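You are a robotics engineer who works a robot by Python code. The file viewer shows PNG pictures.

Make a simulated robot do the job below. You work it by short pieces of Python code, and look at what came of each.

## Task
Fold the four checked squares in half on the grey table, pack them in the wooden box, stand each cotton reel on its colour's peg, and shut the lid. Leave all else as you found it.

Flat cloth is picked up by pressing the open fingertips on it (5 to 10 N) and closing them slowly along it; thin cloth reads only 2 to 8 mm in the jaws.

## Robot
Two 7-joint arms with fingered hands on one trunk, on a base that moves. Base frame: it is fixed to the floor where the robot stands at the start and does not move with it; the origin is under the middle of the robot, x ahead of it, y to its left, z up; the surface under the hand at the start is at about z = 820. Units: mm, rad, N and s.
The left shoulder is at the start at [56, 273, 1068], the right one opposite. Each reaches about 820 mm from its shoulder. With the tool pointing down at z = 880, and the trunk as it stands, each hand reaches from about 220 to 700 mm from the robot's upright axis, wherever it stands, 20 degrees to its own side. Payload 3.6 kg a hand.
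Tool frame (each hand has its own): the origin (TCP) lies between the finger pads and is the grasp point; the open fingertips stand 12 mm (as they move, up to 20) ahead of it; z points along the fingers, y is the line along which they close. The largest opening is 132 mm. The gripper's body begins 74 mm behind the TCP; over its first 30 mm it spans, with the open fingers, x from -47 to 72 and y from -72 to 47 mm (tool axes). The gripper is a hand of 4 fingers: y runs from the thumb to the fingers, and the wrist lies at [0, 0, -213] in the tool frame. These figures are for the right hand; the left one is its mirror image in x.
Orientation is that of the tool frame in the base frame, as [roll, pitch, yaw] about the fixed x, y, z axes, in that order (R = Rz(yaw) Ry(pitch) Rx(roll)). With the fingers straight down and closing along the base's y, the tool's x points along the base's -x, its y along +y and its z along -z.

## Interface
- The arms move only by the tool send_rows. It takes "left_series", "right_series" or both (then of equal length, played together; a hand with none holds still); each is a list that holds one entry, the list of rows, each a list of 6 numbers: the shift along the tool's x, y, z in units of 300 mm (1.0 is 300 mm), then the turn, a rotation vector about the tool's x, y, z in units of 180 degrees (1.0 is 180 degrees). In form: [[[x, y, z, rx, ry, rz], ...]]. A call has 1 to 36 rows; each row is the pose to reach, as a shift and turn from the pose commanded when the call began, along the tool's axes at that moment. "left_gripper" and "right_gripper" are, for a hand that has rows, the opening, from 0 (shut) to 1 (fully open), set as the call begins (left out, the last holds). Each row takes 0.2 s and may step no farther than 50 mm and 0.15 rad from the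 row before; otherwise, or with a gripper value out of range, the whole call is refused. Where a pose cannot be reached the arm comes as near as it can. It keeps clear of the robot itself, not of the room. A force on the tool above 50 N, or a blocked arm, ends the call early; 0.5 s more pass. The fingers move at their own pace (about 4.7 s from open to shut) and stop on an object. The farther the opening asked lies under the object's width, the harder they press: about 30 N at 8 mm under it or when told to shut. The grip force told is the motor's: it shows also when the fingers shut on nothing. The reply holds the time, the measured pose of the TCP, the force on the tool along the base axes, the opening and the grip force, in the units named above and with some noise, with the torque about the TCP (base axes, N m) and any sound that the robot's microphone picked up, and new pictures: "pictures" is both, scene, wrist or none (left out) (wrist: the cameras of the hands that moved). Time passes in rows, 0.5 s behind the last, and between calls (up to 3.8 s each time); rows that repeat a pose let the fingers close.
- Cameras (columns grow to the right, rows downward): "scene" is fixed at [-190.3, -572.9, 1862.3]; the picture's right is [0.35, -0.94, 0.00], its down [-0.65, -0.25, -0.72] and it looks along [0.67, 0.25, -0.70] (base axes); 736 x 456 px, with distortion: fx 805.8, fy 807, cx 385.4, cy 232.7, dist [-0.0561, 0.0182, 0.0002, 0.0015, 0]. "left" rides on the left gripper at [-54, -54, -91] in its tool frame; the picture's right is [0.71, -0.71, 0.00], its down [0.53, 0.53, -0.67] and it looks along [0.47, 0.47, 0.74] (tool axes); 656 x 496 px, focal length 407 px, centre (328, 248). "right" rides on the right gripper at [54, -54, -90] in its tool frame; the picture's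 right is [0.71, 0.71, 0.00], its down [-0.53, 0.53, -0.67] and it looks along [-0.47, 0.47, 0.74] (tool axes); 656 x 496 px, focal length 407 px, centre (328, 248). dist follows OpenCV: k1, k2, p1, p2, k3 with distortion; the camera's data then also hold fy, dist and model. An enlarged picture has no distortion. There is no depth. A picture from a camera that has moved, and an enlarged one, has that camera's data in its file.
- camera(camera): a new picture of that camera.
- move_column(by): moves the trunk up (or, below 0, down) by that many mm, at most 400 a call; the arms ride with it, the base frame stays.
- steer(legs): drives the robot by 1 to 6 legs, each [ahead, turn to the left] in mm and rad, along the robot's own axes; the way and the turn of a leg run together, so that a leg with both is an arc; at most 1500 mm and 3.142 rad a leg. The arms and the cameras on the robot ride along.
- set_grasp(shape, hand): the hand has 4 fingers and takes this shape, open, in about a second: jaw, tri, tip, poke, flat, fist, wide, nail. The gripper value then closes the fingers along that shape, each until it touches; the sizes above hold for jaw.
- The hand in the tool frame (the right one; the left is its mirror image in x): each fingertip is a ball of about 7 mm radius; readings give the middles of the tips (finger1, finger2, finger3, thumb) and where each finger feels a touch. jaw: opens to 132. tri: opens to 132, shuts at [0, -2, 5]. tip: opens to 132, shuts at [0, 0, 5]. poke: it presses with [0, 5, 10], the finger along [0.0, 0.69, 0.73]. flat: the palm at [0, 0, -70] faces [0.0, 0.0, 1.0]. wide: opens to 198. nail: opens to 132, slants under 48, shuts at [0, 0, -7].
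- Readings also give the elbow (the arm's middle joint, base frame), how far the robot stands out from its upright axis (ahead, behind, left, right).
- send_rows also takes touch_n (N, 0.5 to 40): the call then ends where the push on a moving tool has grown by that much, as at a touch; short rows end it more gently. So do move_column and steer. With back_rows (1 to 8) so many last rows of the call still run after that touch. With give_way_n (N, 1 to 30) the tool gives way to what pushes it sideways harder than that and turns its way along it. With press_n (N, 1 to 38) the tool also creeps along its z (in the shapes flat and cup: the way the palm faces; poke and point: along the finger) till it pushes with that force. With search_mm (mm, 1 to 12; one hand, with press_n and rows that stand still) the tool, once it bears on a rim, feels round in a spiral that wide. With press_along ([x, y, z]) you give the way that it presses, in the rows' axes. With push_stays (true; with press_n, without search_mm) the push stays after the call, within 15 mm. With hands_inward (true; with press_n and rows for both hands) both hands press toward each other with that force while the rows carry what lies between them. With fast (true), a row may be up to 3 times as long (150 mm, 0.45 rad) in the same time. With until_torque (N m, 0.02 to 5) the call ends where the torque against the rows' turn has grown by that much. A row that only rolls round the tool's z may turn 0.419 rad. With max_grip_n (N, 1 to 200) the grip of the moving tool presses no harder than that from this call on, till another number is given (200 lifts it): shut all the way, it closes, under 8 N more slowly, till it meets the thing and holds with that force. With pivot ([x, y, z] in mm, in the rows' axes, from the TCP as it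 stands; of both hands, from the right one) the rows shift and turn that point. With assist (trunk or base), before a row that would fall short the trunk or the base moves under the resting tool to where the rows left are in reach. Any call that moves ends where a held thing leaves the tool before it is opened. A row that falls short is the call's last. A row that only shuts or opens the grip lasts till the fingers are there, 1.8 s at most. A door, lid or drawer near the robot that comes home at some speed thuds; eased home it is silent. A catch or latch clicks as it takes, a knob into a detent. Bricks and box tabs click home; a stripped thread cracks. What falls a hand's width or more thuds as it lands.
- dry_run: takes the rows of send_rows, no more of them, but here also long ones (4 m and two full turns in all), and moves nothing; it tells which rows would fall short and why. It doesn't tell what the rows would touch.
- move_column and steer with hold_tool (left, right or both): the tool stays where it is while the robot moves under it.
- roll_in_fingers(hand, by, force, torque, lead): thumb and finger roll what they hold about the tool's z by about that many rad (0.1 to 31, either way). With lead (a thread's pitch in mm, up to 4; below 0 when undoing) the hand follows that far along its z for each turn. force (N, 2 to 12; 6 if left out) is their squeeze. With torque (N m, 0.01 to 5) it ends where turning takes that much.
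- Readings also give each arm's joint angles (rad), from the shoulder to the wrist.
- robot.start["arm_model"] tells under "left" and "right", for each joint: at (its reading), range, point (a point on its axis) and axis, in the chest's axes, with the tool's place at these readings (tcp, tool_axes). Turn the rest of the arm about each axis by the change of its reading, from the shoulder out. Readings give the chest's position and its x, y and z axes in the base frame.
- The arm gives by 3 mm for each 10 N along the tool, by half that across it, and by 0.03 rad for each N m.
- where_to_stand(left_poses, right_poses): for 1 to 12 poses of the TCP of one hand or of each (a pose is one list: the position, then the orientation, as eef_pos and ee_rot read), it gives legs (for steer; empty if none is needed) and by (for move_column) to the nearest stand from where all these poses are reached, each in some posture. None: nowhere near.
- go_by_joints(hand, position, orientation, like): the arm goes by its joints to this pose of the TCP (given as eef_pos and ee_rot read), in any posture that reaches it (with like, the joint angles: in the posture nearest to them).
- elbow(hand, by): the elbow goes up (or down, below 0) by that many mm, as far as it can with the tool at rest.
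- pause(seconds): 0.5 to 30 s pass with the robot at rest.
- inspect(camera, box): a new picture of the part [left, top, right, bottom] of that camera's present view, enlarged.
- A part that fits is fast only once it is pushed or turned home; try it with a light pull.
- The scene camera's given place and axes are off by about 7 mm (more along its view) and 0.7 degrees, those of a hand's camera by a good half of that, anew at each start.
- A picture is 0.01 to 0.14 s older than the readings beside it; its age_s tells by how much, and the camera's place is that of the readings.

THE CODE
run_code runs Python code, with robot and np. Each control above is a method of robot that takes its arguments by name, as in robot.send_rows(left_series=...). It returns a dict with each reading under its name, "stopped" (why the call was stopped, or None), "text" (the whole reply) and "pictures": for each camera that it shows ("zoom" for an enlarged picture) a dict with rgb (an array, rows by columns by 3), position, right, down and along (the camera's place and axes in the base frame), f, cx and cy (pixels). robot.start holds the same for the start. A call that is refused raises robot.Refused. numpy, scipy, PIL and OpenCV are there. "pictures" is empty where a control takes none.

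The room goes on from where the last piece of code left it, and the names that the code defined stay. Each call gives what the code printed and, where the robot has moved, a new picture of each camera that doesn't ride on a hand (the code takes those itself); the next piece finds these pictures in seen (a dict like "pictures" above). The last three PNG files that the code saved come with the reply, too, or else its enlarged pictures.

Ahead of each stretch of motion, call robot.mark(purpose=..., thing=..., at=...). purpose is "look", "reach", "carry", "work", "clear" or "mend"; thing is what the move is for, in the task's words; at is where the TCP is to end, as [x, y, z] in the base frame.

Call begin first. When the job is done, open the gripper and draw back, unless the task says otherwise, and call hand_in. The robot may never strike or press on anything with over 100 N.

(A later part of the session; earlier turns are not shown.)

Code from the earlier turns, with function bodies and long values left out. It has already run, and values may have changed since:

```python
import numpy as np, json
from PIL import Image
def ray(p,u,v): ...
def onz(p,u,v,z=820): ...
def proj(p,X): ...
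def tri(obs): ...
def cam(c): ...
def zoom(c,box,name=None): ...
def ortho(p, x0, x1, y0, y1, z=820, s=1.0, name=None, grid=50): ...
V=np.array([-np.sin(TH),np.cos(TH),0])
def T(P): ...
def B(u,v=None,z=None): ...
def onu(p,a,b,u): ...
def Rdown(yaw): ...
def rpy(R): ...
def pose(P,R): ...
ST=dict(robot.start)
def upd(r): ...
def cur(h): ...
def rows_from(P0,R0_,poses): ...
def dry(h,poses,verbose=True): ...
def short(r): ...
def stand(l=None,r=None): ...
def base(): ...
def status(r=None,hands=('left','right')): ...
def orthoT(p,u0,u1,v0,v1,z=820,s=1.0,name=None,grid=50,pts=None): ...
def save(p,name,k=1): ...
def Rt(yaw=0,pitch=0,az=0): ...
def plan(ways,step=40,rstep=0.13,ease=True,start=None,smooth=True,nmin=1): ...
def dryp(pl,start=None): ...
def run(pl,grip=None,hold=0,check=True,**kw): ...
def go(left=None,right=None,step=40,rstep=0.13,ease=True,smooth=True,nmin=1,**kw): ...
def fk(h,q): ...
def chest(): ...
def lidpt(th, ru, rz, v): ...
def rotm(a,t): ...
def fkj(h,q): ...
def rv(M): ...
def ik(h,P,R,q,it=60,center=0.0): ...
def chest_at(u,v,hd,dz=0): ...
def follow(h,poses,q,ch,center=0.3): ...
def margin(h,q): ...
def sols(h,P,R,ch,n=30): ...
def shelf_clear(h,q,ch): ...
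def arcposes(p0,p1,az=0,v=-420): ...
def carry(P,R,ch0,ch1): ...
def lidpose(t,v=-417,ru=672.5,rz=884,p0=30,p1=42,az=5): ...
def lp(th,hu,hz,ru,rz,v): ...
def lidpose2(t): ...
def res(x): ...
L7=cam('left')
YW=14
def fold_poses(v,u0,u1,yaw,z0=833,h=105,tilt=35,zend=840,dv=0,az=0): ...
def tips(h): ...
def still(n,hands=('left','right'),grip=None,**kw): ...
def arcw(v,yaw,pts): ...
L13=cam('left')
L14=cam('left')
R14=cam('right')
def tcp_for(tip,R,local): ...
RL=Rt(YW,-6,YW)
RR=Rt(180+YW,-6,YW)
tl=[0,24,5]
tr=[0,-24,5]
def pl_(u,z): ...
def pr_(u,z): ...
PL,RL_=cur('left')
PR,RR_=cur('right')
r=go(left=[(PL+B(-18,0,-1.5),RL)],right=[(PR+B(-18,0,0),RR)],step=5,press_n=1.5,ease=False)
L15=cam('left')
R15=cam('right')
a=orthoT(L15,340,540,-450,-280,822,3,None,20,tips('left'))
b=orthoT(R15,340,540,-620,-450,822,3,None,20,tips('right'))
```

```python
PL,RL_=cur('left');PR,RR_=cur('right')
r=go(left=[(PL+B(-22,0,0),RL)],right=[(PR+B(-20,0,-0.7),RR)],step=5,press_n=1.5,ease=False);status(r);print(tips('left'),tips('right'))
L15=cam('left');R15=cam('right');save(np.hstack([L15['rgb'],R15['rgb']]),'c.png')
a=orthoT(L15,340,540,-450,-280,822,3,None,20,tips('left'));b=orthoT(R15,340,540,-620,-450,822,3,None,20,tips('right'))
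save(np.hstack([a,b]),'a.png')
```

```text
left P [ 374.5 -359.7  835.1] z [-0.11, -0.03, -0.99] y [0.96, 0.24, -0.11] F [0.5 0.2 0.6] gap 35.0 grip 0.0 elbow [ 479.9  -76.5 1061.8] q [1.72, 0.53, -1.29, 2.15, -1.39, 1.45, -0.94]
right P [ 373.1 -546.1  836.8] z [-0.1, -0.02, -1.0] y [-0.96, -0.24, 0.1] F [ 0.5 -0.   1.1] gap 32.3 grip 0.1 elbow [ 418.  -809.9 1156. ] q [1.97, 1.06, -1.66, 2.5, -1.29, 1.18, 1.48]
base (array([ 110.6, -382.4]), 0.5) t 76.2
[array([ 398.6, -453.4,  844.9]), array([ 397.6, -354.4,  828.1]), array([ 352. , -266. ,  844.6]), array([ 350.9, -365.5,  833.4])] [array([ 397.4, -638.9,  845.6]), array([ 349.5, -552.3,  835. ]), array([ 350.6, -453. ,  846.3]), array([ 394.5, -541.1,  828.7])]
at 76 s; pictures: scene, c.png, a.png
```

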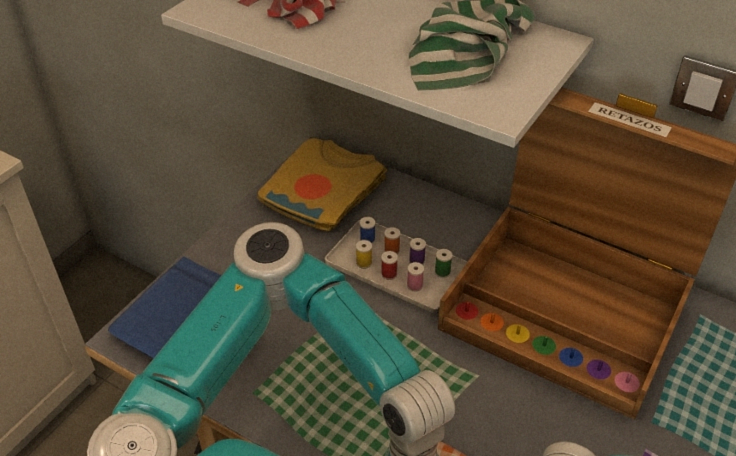

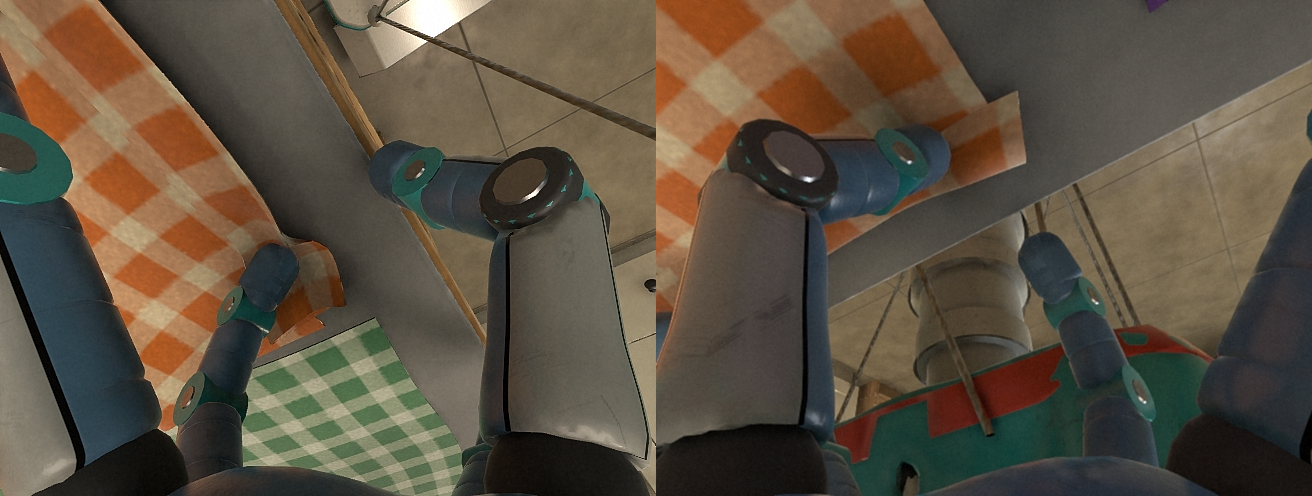

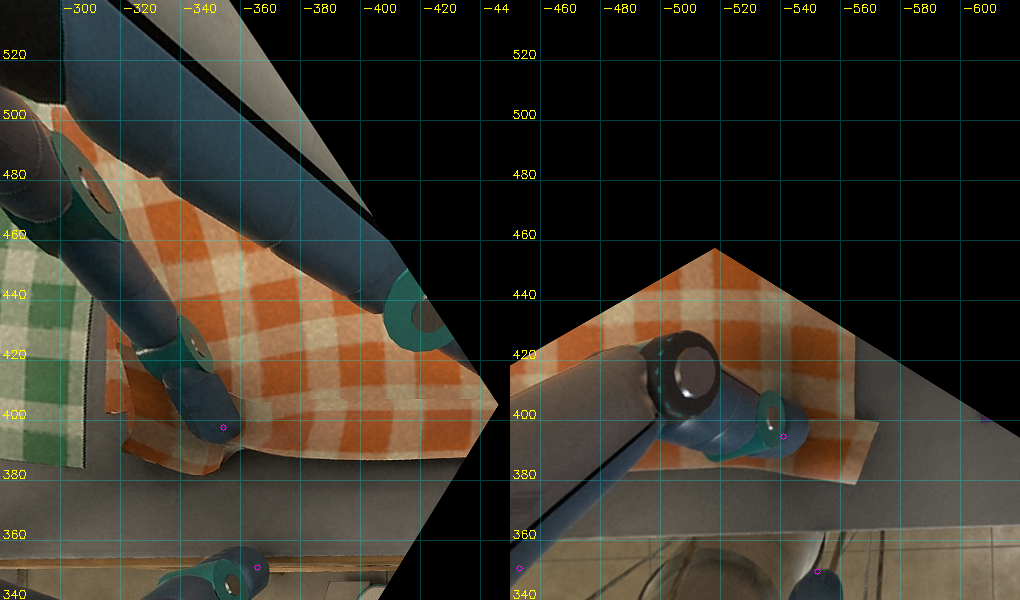

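```python
PL,RL_=cur('left');PR,RR_=cur('right')
robot.mark(purpose='mend',thing='orange checked square',at=B(480,-345,835).tolist())
r=go(left=[(PL+B(2,0,20),RL),(B(440,-365,905),Rt(YW))],right=[(PR+B(2,0,20),RR),(B(480,-555,905),Rt(180+YW))],step=25);status(r)
L16=cam('left');R16=cam('right');save(np.hstack([L16['rgb'],R16['rgb']]),'c.png')
a=orthoT(L16,350,550,-600,-280,822,3,None,20);b=orthoT(R16,350,550,-600,-280,822,3,None,20)
save(np.vstack([a,b]),'a.png')
```

```text
left P [ 441.7 -365.   905.7] z [-0.0, -0.0, -1.0] y [0.97, 0.25, -0.0] F [2.8 0.3 0. ] gap 35.0 grip 0.1 elbow [ 472.6  -77.  1106. ] q [1.85, 0.57, -1.2, 1.95, -1.31, 1.59, -1.11]
right P [ 479.2 -556.   903.6] z [-0.01, -0.0, -1.0] y [-0.97, -0.25, 0.01] F [-2.9 -0.1 -0.1] gap 35.0 grip 0.0 elbow [ 396.8 -827.2 1171. ] q [2.03, 1.14, -1.59, 2.17, -1.17, 1.35, 1.12]
base (array([ 110.6, -382.4]), 0.5) t 78.2
  > left_touch: [[-99.8, -4.9, -9.1], -, -, -]
  > right_touch: [-, -, [-99.7, -6.4, -11.4], -]
at 78 s; pictures: scene, c.png, a.png
```

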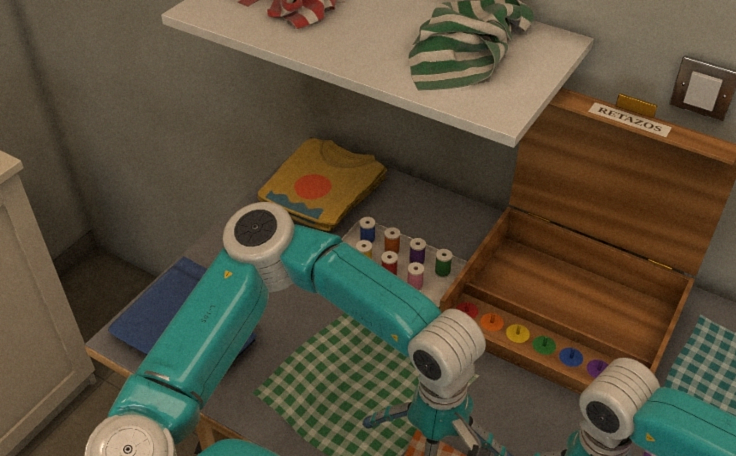

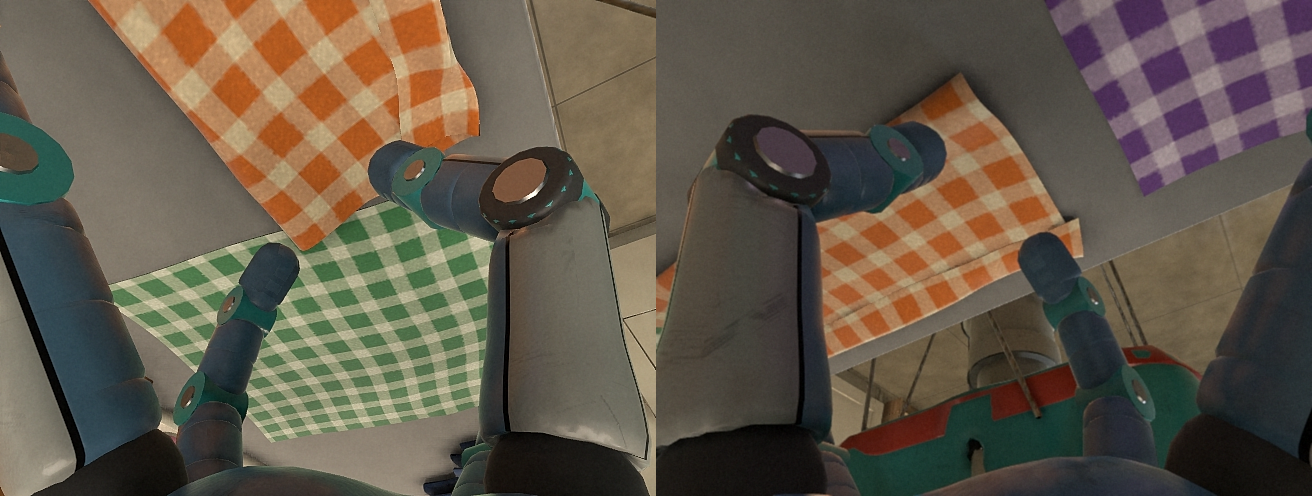

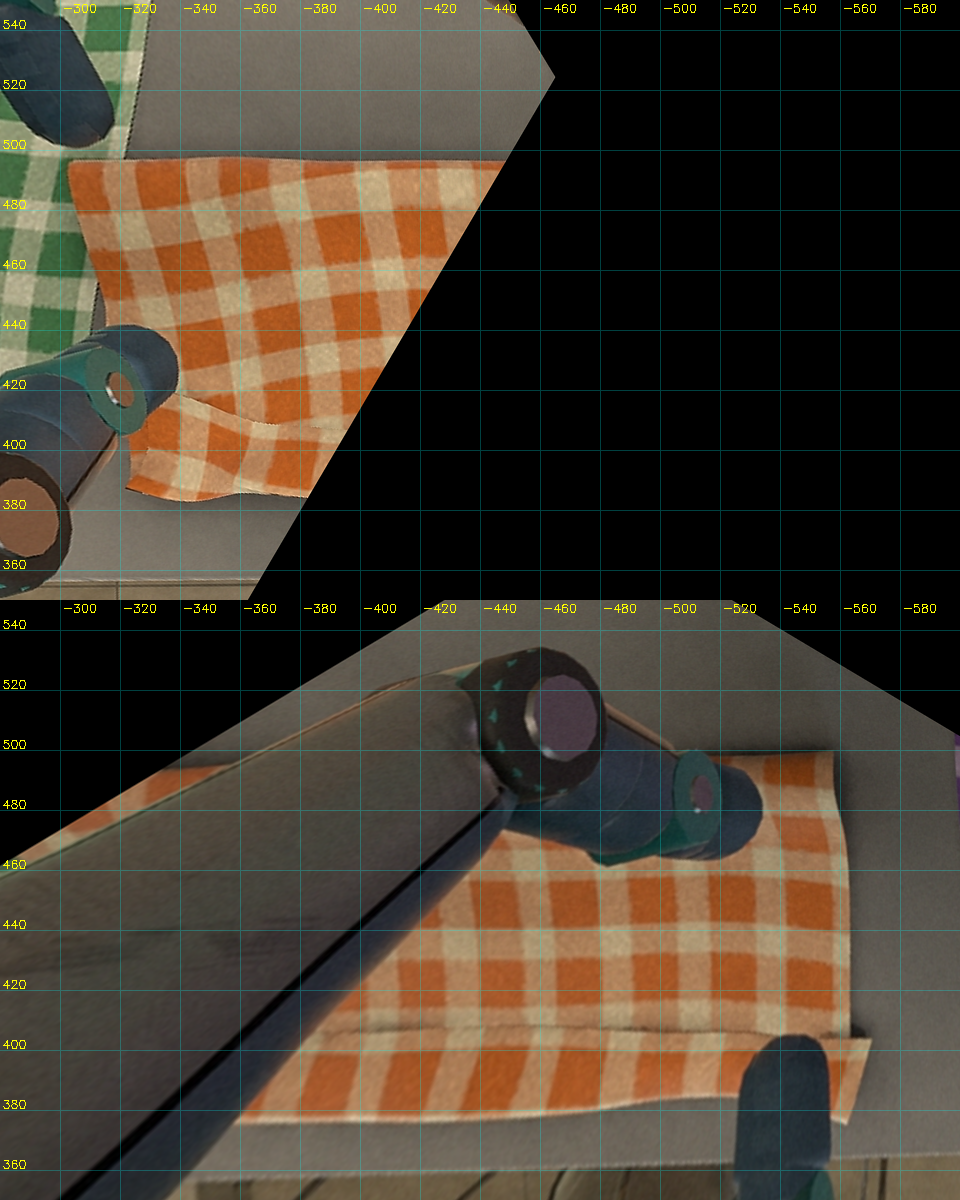

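```python
def hand_segs(h,P,R,shape='tip',gap=30):
    r_=gap/2+7;xs=100 if shape=='tip' else r_
    segs=[]
    for d,t in(([1,0,0],xs),([-1,0,0],xs),([0,1,0],r_),([0,-1,0],r_)):
        d=np.array(d,float);kn=max(t*0.8,t+22 if t<60 else 0,42)
        segs+=[(d*35+[0,0,-85],d*kn+[0,0,-28],11),(d*kn+[0,0,-28],d*t+[0,0,5 if t<80 else -9],9)]
    segs.append((np.array([0,0,-100.]),np.array([0,0,-250.]),46))
    sx=1 if h=='right' else -1
    segs.append((np.array([sx*30,-30,-120.]),np.array([sx*72,-72,-95.]),18))
    return [(P+R@a,P+R@b,r) for a,b,r in segs]
def hh_clear(pl,shape='tip',gap=30):
    s=np.linspace(0,1,6)[:,None];best=1e9
    for (Pl,Rl),(Pr,Rr) in zip(pl['left'],pl['right']):
        A=hand_segs('left',Pl,Rl,shape,gap);Bq=hand_segs('right',Pr,Rr,shape,gap)
        pa=np.vstack([a+(b-a)*s for a,b,r in A]);ra=np.repeat([r for a,b,r in A],6);pb=np.vstack([a+(b-a)*s for a,b,r in Bq]);rb=np.repeat([r for a,b,r in Bq],6)
        best=min(best,(np.linalg.norm(pa[:,None]-pb[None],axis=2)-ra[:,None]-rb[None]).min())
    return round(best,1)
def both(name='c.png'):
    a=cam('left');b=cam('right');save(np.hstack([a['rgb'],b['rgb']]),name);return a,b
wl=[(B(472,-345,880),Rt(YW)),(B(474,-340,839),Rt(YW))];wr=[(B(474,-545,880),Rt(180+YW)),(B(475,-538,839),Rt(180+YW))]
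pl=plan({'left':wl,'right':wr},step=20);print(hh_clear({k:v[1:] for k,v in pl.items()}))
robot.mark(purpose='mend',thing='orange checked square',at=B(474,-340,833).tolist())
r=run(pl,grip=30);status(r)
r=still(5,press_n=6);status(r)
L17,R17=both('b.png')
if min(ST['left_force'][2],ST['right_force'][2])>3:
    r=still(3,grip=0,press_n=6,max_grip_n=15);status(r)
print(tips('left'),tips('right'))
L18,R18=both()
```

```text
17.4
left P [ 472.6 -340.5  838.9] z [0.01, 0.0, -1.0] y [0.97, 0.23, 0.01] F [0.  0.4 0.3] gap 29.3 grip 0.0 elbow [ 475.8  -50.8 1062.9] q [1.7, 0.61, -1.3, 1.96, -1.48, 1.53, -1.22]
right P [ 475.6 -537.1  839.2] z [0.0, 0.01, -1.0] y [-0.97, -0.23, -0.0] F [ 0.2 -0.3 -0.2] gap 29.6 grip 0.0 elbow [ 424.2 -809.9 1141.9] q [1.92, 1.04, -1.65, 2.21, -1.35, 1.23, 1.26]
base (array([ 110.6, -382.4]), 0.5) t 79.9
left P [ 471.9 -339.7  831.5] z [0.0, 0.01, -1.0] y [0.97, 0.23, 0.0] F [0.  0.9 8.5] gap 30.4 grip 0.1 elbow [ 477.3  -51.7 1059.2] q [1.69, 0.6, -1.31, 1.96, -1.48, 1.52, -1.22]
right P [ 475.  -537.4  832.8] z [0.0, 0.0, -1.0] y [-0.97, -0.23, -0.0] F [-0.6 -0.7  5.5] gap 30.8 grip 0.0 elbow [ 426.9 -808.3 1139. ] q [1.91, 1.03, -1.66, 2.21, -1.37, 1.22, 1.27]
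base (array([ 110.6, -382.4]), 0.5) t 81.4
left P [ 472.5 -340.1  831.4] z [0.0, 0.0, -1.0] y [0.97, 0.23, 0.0] F [-0.  -0.5  5.2] gap 3.8 grip 15.7 elbow [ 477.3  -51.7 1059.2] q [1.69, 0.6, -1.31, 1.96, -1.49, 1.52, -1.22]
right P [ 475.7 -537.4  830.7] z [0.01, 0.0, -1.0] y [-0.97, -0.23, -0.01] F [-0.1  0.2  5.6] gap 10.6 grip 15.2 elbow [ 426.8 -808.2 1138. ] q [1.9, 1.03, -1.66, 2.21, -1.38, 1.22, 1.27]
base (array([ 110.6, -382.4]), 0.5) t 84.3
[array([ 492.1, -421.3,  830.3]), array([ 483.2, -337.9,  827.1]), array([ 454.5, -266.1,  827.9]), array([ 468.7, -339.9,  826.3])] [array([ 495.3, -618.2,  830.7]), array([ 464. , -539.9,  827.7]), array([ 457. , -461.1,  827.6]), array([ 477. , -537. ,  828.4])]
at 84 s; pictures: scene, b.png, c.png
```

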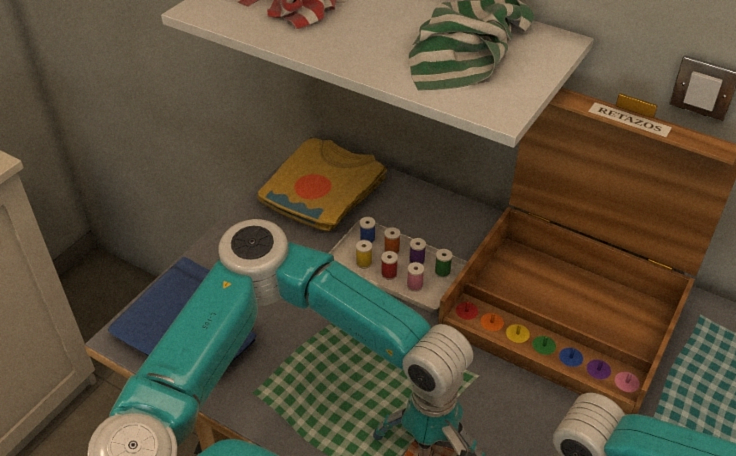

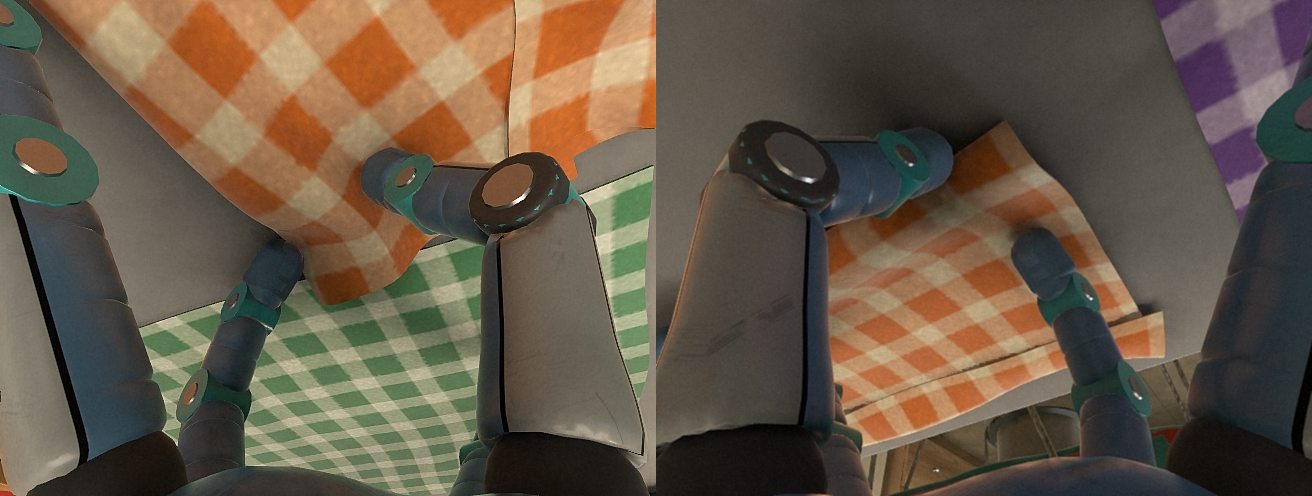

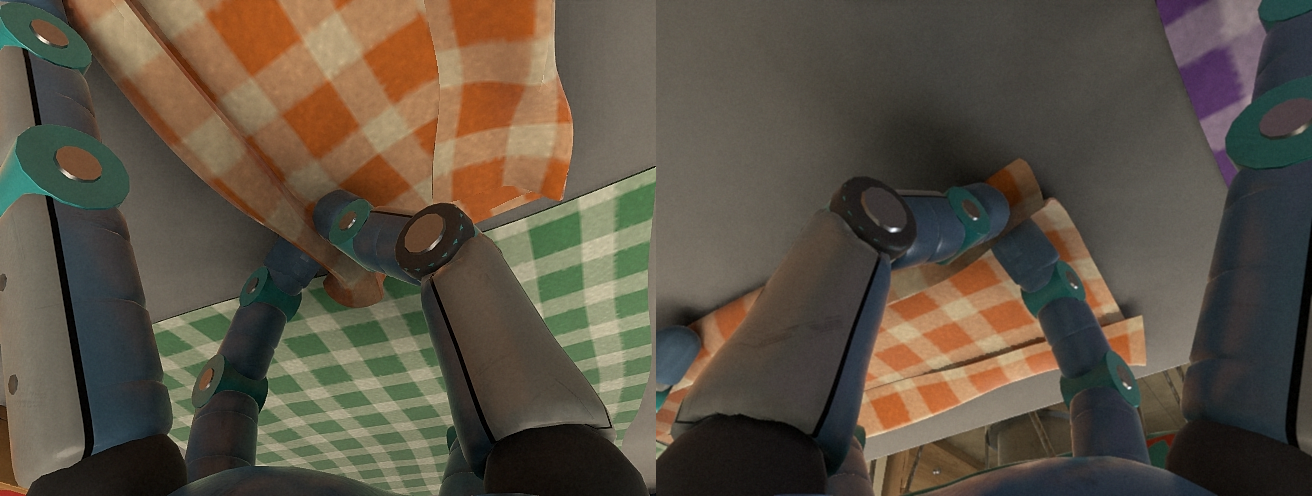

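```python
robot.mark(purpose='mend',thing='orange checked square',at=B(410,-365,975).tolist())
def two(pts,vl,vr,yaw=None,az=None,du=0):
    yaw=YW if yaw is None else yaw;az=yaw if az is None else az
    return dict(left=[(B(p[0],vl+p[3],p[1]),Rt(yaw,p[2],az)) for p in pts],right=[(B(p[0]+du,vr+p[3],p[1]),Rt(180+yaw,p[2],az)) for p in pts])
r=go(**two([(468,860,0,0),(440,925,-3,-8),(408,978,-6,-24)],-340,-538,du=4),step=20);status(r)
L19,R19=both()
zoom('scene',[330,330,630,456],'a.png');
```

```text
left P [ 408.  -364.   975.2] z [-0.1, -0.02, -0.99] y [0.96, 0.24, -0.11] F [-0.5  0.   0.1] gap 3.8 grip 14.9 elbow [ 464.2  -76.5 1134.1] q [1.92, 0.59, -1.06, 1.91, -1.09, 1.68, -1.1]
right P [ 412.1 -562.   975.7] z [-0.1, -0.02, -0.99] y [-0.97, -0.24, 0.11] F [ 0.2 -0.2 -0.2] gap 10.6 grip 15.2 elbow [ 367.4 -838.4 1200.2] q [2.15, 1.22, -1.46, 2.23, -0.88, 1.52, 1.17]
base (array([ 110.6, -382.4]), 0.5) t 86.9
at 87 s; pictures: scene, c.png, a.png
```

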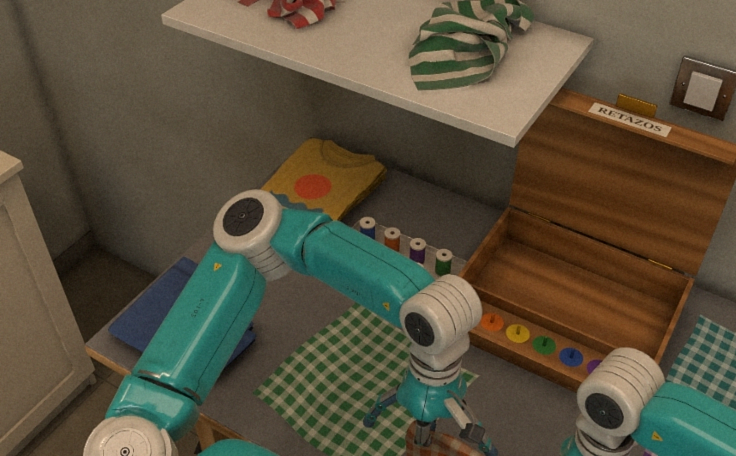

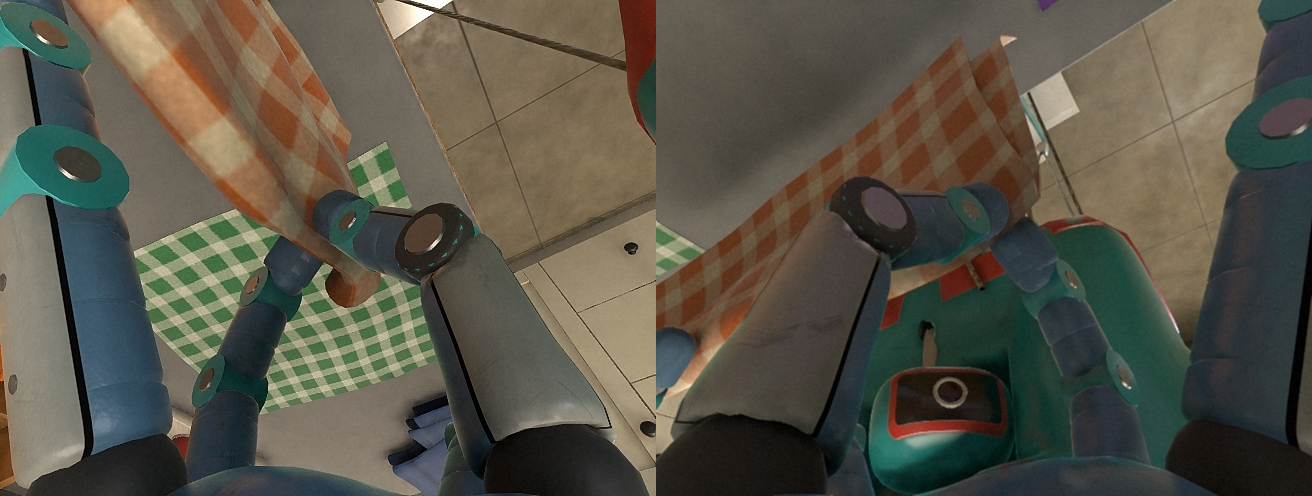

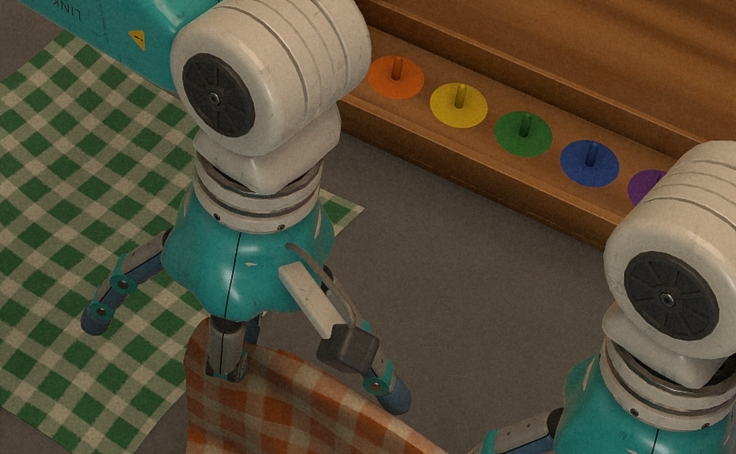

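```python
za=zoom('right',[230,0,430,170],'a.png');zb_=zoom('left',[180,0,420,220],'b.png')
print(T(R19['position']),T(L19['position']))
for a,b in [(305,37),(343,36),(362,39)]:
    o,d=ray(R19,a,b);print([T(o+d*(v-o@V)/(d@V)) for v in(-575,-585)],T(onz(R19,a,b,850)))
```

```text
[ 487.3 -599.9 1060.7] [ 378.6 -427.4 1070.3]
[array([ 439.4, -575. ,  904. ]), array([ 458.7, -585. ,  967. ])] [ 422.9 -566.4  850. ]
[array([ 382.8, -575. ,  762.9]), array([ 424.8, -585. ,  882.6])] [ 413.3 -582.3  850. ]
[array([ 294.8, -575. ,  555.1]), array([ 372.2, -585. ,  758.2])] [ 407.1 -589.5  850. ]
at 91 s; pictures: a.png, b.png
```

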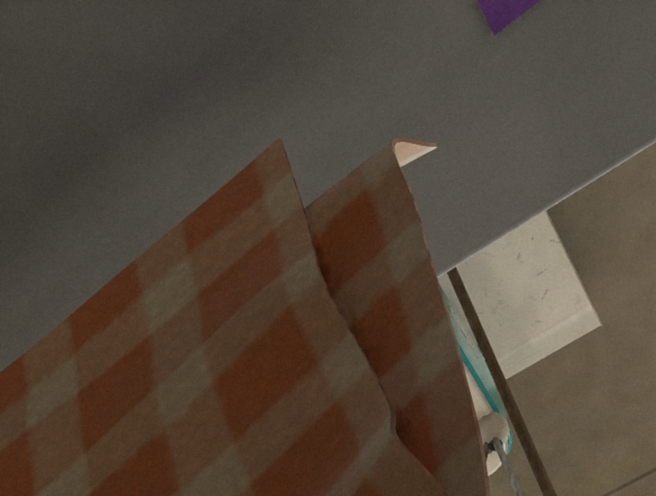

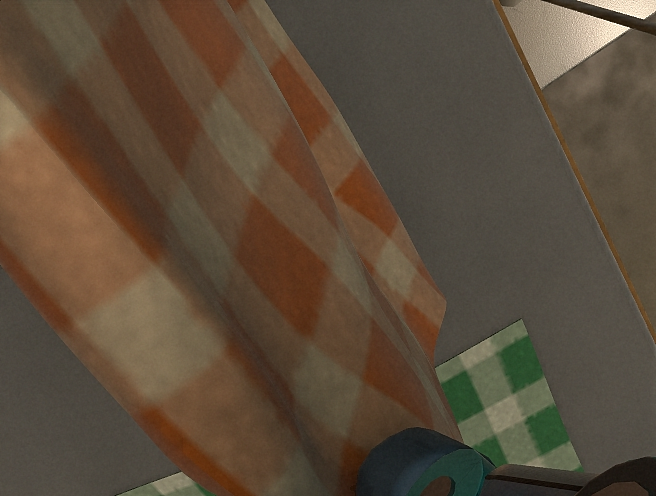

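```python
za=zoom('left',[60,0,380,240],'a.png');zb_=zoom('left',[270,70,390,200],'b.png');zc=zoom('right',[0,150,240,400],'c.png')
im=np.array(Image.open('a.png')).astype(float);save(np.clip((im/255)**0.7*300,0,255).astype(np.uint8),'a.png',1.5)
for a,b in [(343,140),(350,158)]:
    o,d=ray(L19,a,b);print([T(o+d*(v-o@V)/(d@V)) for v in(-335,-345)],T(onz(L19,a,b,850)))
```

```text
[array([ 405.1, -335. ,  851.4]), array([ 402.2, -345. ,  875.1])] [ 405.2 -334.4  850. ]
[array([ 403.9, -335. ,  876.2]), array([ 401.2, -345. ,  897.2])] [ 407.3 -322.5  850. ]
at 96 s; pictures: b.png, c.png, a.png
```

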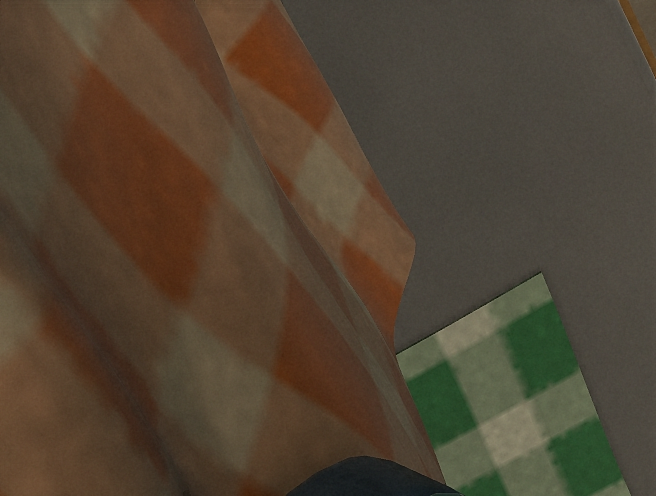

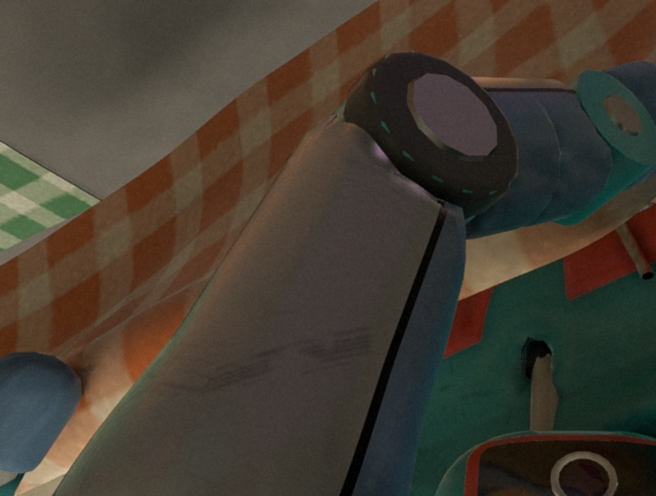

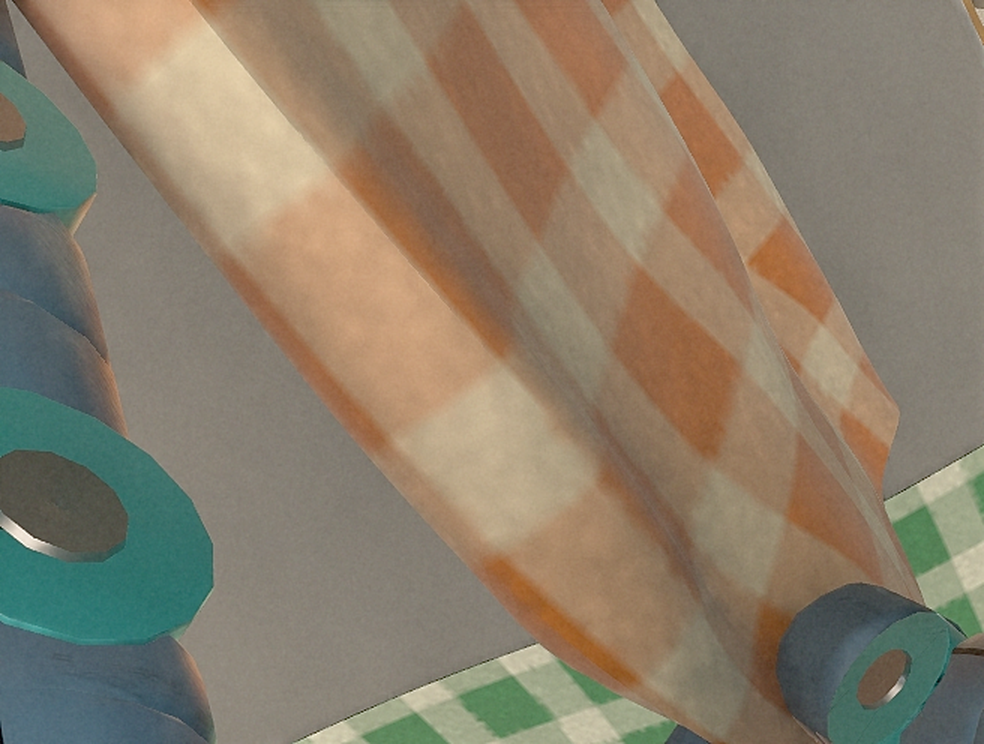

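```python
robot.mark(purpose='work',thing='orange checked square',at=B(525,-368,842).tolist())
r=go(**two([(400,952,-8,-28),(425,925,-12,-30),(465,888,-18,-30),(500,860,-23,-30),(526,842,-26,-30)],-340,-538,du=4),step=16);status(r)
L20,R20=both()
a=orthoT(L20,370,570,-620,-300,823,3,None,20,tips('left'));b=orthoT(R20,370,570,-620,-300,823,3,None,20,tips('right'))
save(np.vstack([a,b]),'a.png')
```

```text
left P [ 526.2 -369.9  841.7] z [-0.42, -0.11, -0.9] y [0.87, 0.21, -0.43] F [-0.5 -1.2  0.2] gap 3.8 grip 15.2 elbow [ 482.3  -90.5 1019.9] q [1.61, 0.45, -1.2, 1.34, -1.16, 1.68, -1.67]
right P [ 530.8 -567.7  841.7] z [-0.42, -0.11, -0.9] y [-0.87, -0.22, 0.44] F [0.2 0.9 0. ] gap 9.9 grip 15.3 elbow [ 456.1 -773.4 1104.9] q [1.81, 0.87, -1.65, 1.61, -0.99, 1.62, 0.77]
base (array([ 110.6, -382.4]), 0.5) t 99.1
at 99 s; pictures: scene, c.png, a.png
```

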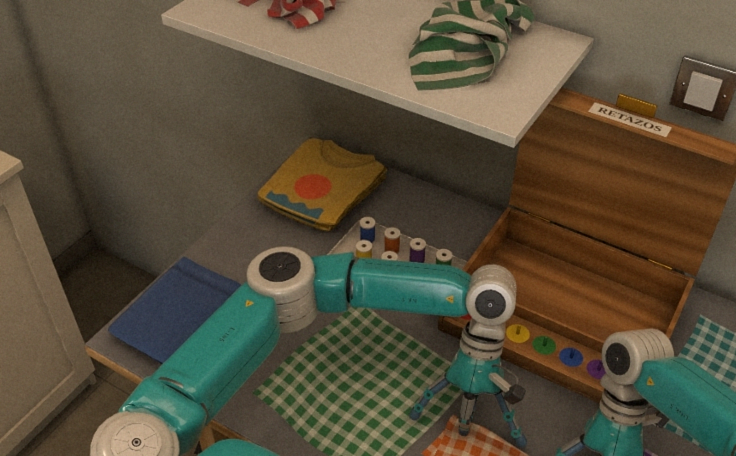

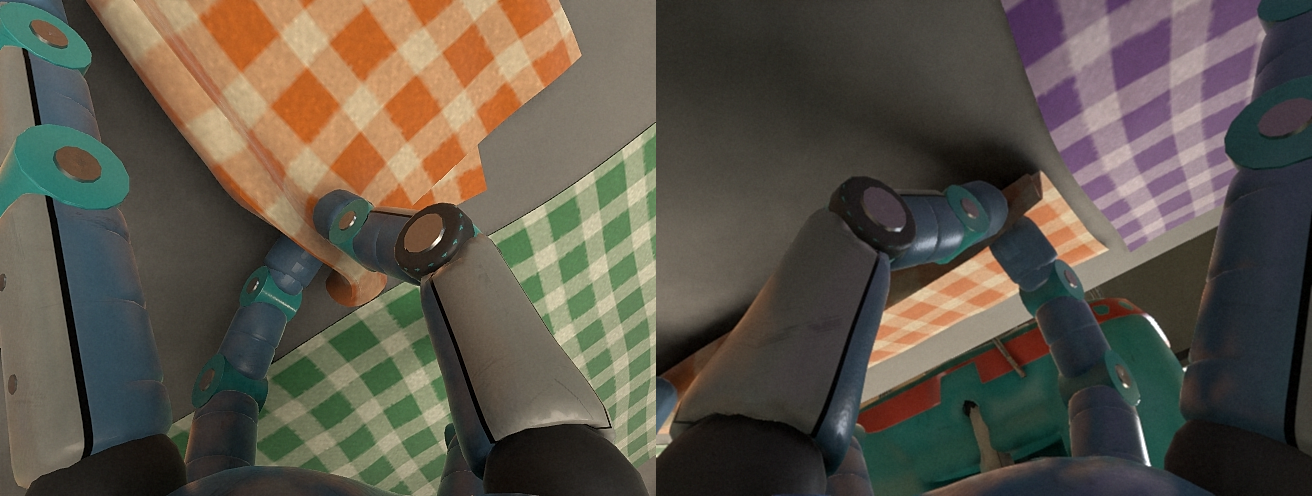

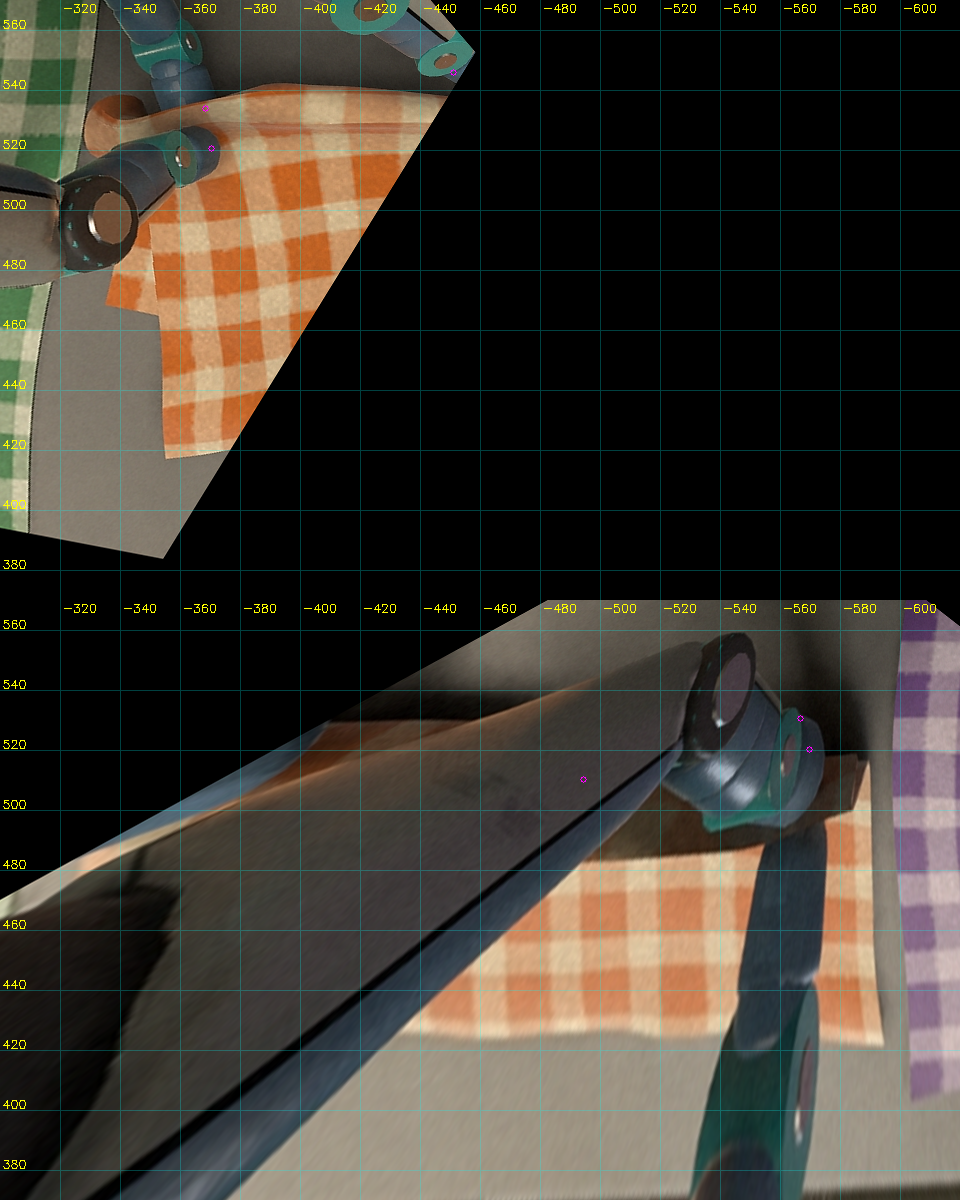

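```python
robot.mark(purpose='clear',thing='orange checked square',at=B(545,-370,862).tolist())
r=go(**two([(532,841,-26,-30),(548,845,-26,-30),(552,868,-22,-30)],-340,-538,du=4),grip=22,step=6,ease=False);status(r)
L21,R21=both()
a=orthoT(L21,390,590,-620,-300,823,3,None,20,tips('left'));b=orthoT(R21,390,590,-620,-300,823,3,None,20,tips('right'))
save(np.vstack([a,b]),'a.png')
```

```text
left P [ 552.1 -369.4  868.5] z [-0.37, -0.09, -0.93] y [0.9, 0.23, -0.38] F [-0.7  0.3 -0.1] gap 21.3 grip 0.0 elbow [ 483.4 -101.6 1042.1] q [1.68, 0.43, -1.19, 1.24, -1.18, 1.72, -1.7]
right P [ 555.7 -567.8  868.4] z [-0.37, -0.09, -0.92] y [-0.9, -0.23, 0.38] F [ 0.2 -0.3 -0.1] gap 20.1 grip 0.2 elbow [ 453.5 -770.8 1116. ] q [1.85, 0.88, -1.62, 1.54, -1.0, 1.66, 0.73]
base (array([ 110.6, -382.4]), 0.5) t 101.3
at 101 s; pictures: scene, c.png, a.png
```

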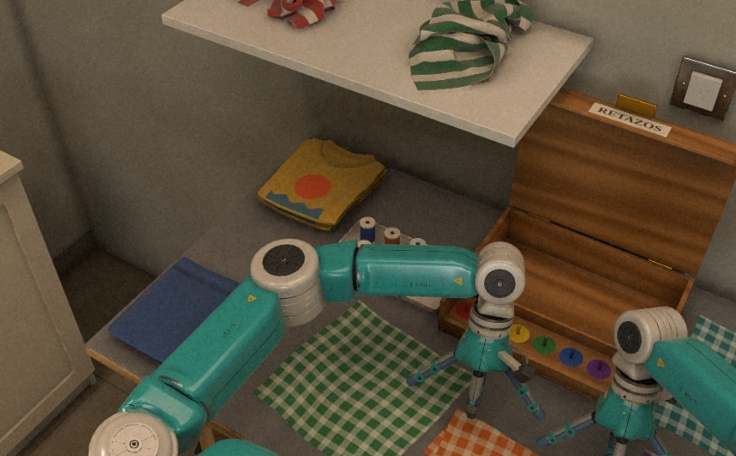

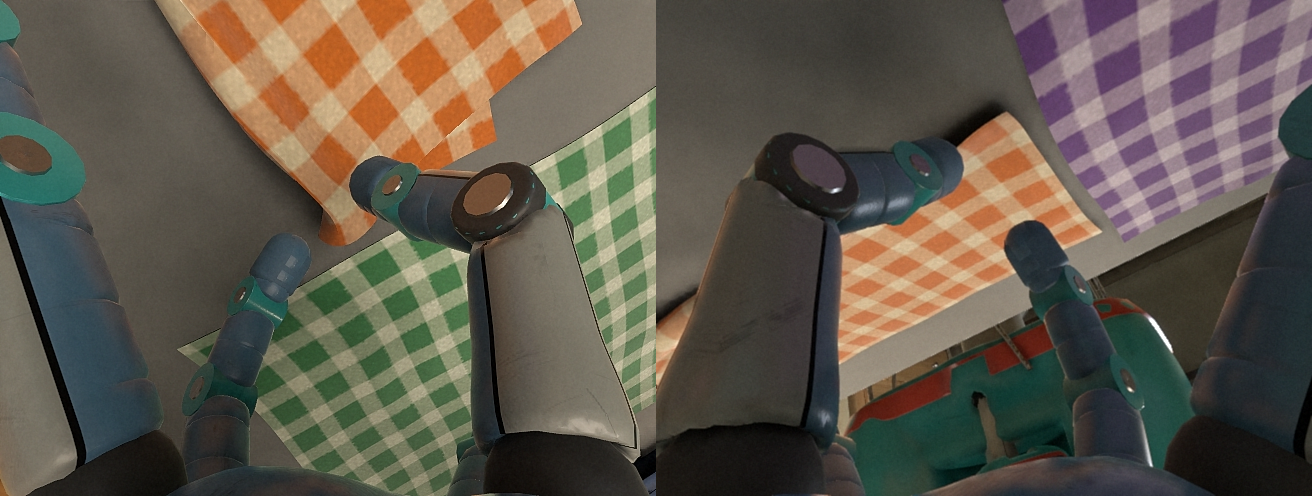

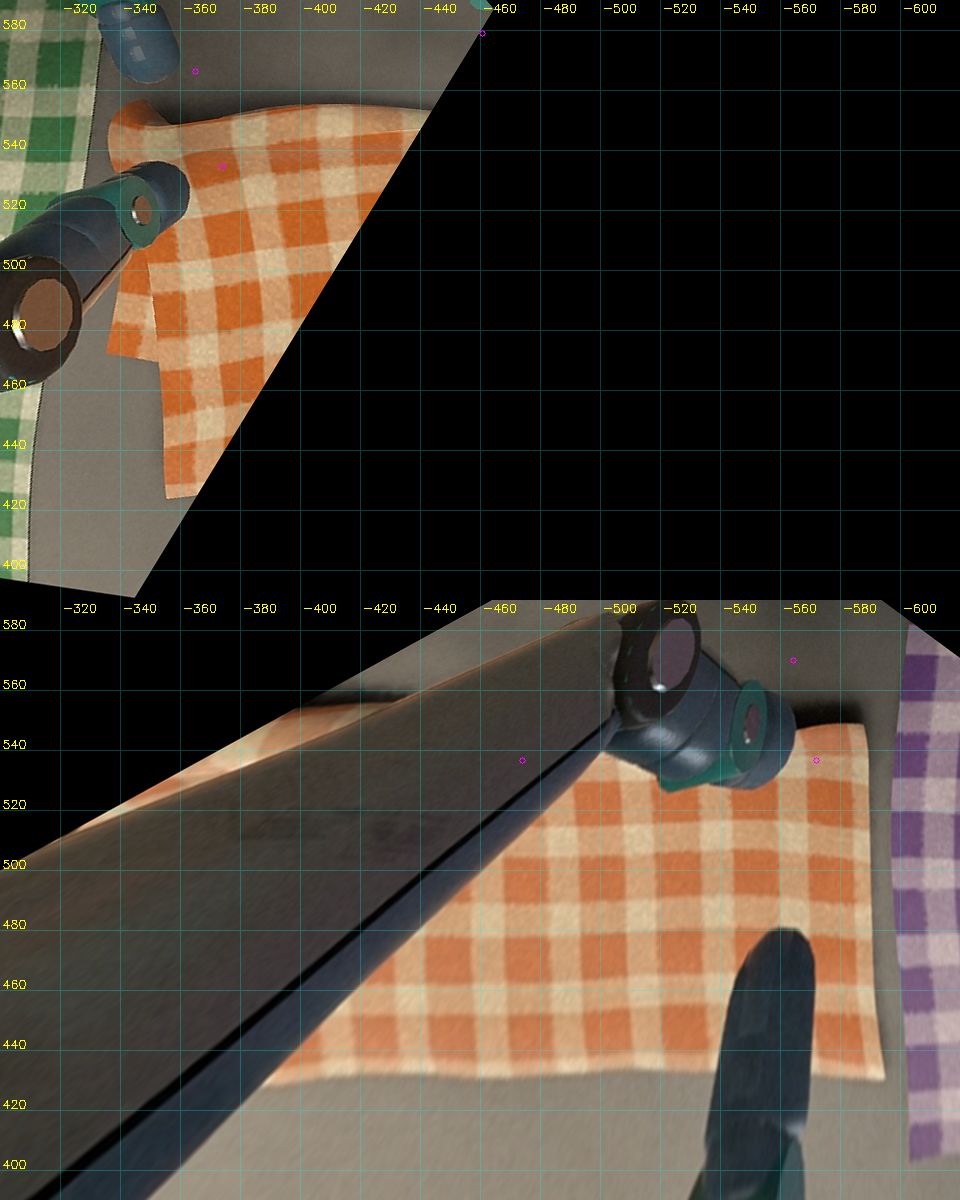

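```python
za=zoom('right',[290,70,470,250],'a.png');zb_=zoom('left',[280,60,540,260],'b.png');zc=zoom('scene',[410,390,560,456],'c.png')
for n in 'ab':
    im=np.array(Image.open(n+'.png')).astype(float);save(np.clip((im/255)**0.7*290,0,255).astype(np.uint8),n+'.png',1.3)
```

```text
at 101 s; pictures: c.png, a.png, b.png
```

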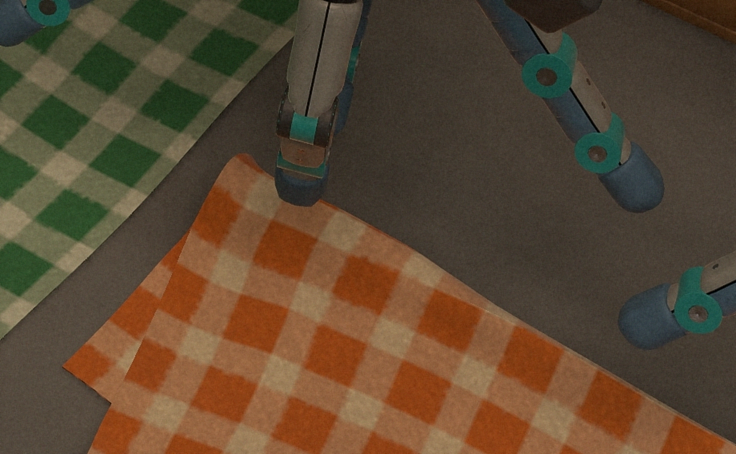

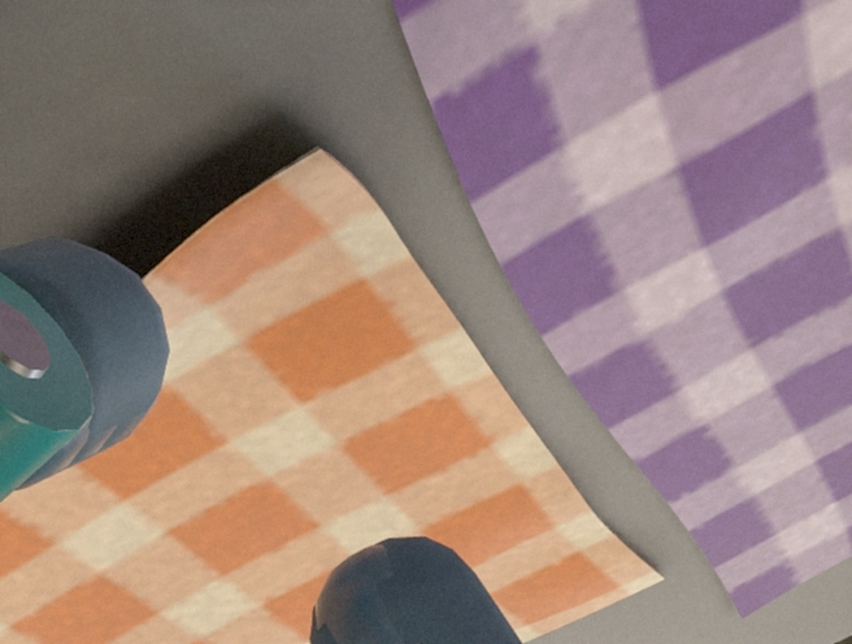

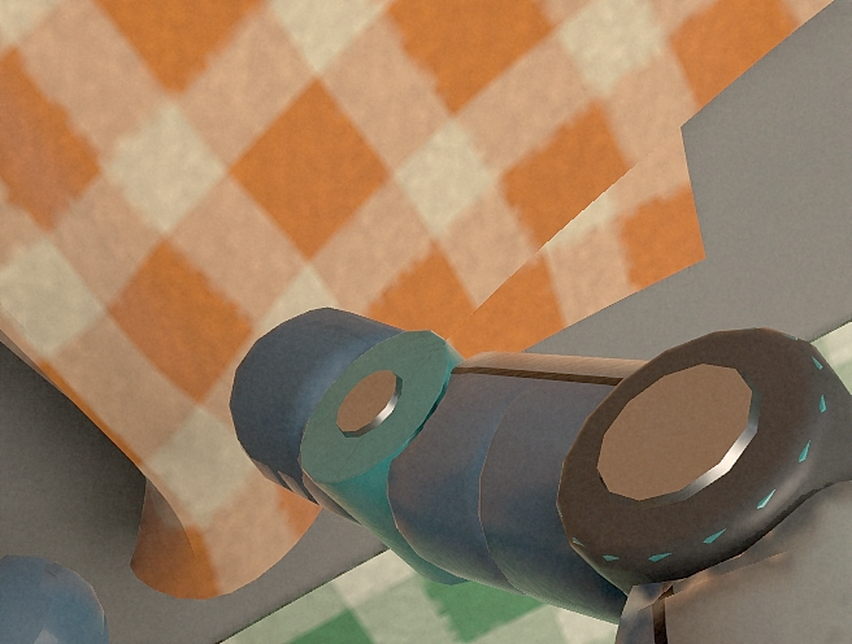

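```python
S22=cam('scene');zg=zoom('scene',[240,290,500,456])
a=orthoT(zg,360,700,-380,60,821,2,None,25);b=orthoT(L13,360,700,-380,60,821,2,None,25)
save(a,'a.png');save(b,'b.png')
print([T(onz(L7,x/1.2,y/1.2,821)) for x,y in [(693,152),(497,260)]],[T(onz(L16,x,y,821)) for x,y in [(108,286),(269,442)]],[T(onz(L19,x,y,821)) for x,y in [(386,142),(133,251),(259,413)]])
```

```text
[array([423.8, -59.1, 821. ]), array([660.9, -92.7, 821. ])] [array([ 617.8, -338.8,  821. ]), array([ 665.7, -101.8,  821. ])] [array([ 385.8, -305.5,  821. ]), array([ 584.1, -332.9,  821. ]), array([644.6, -99.3, 821. ])]
at 101 s; pictures: a.png, b.png
```

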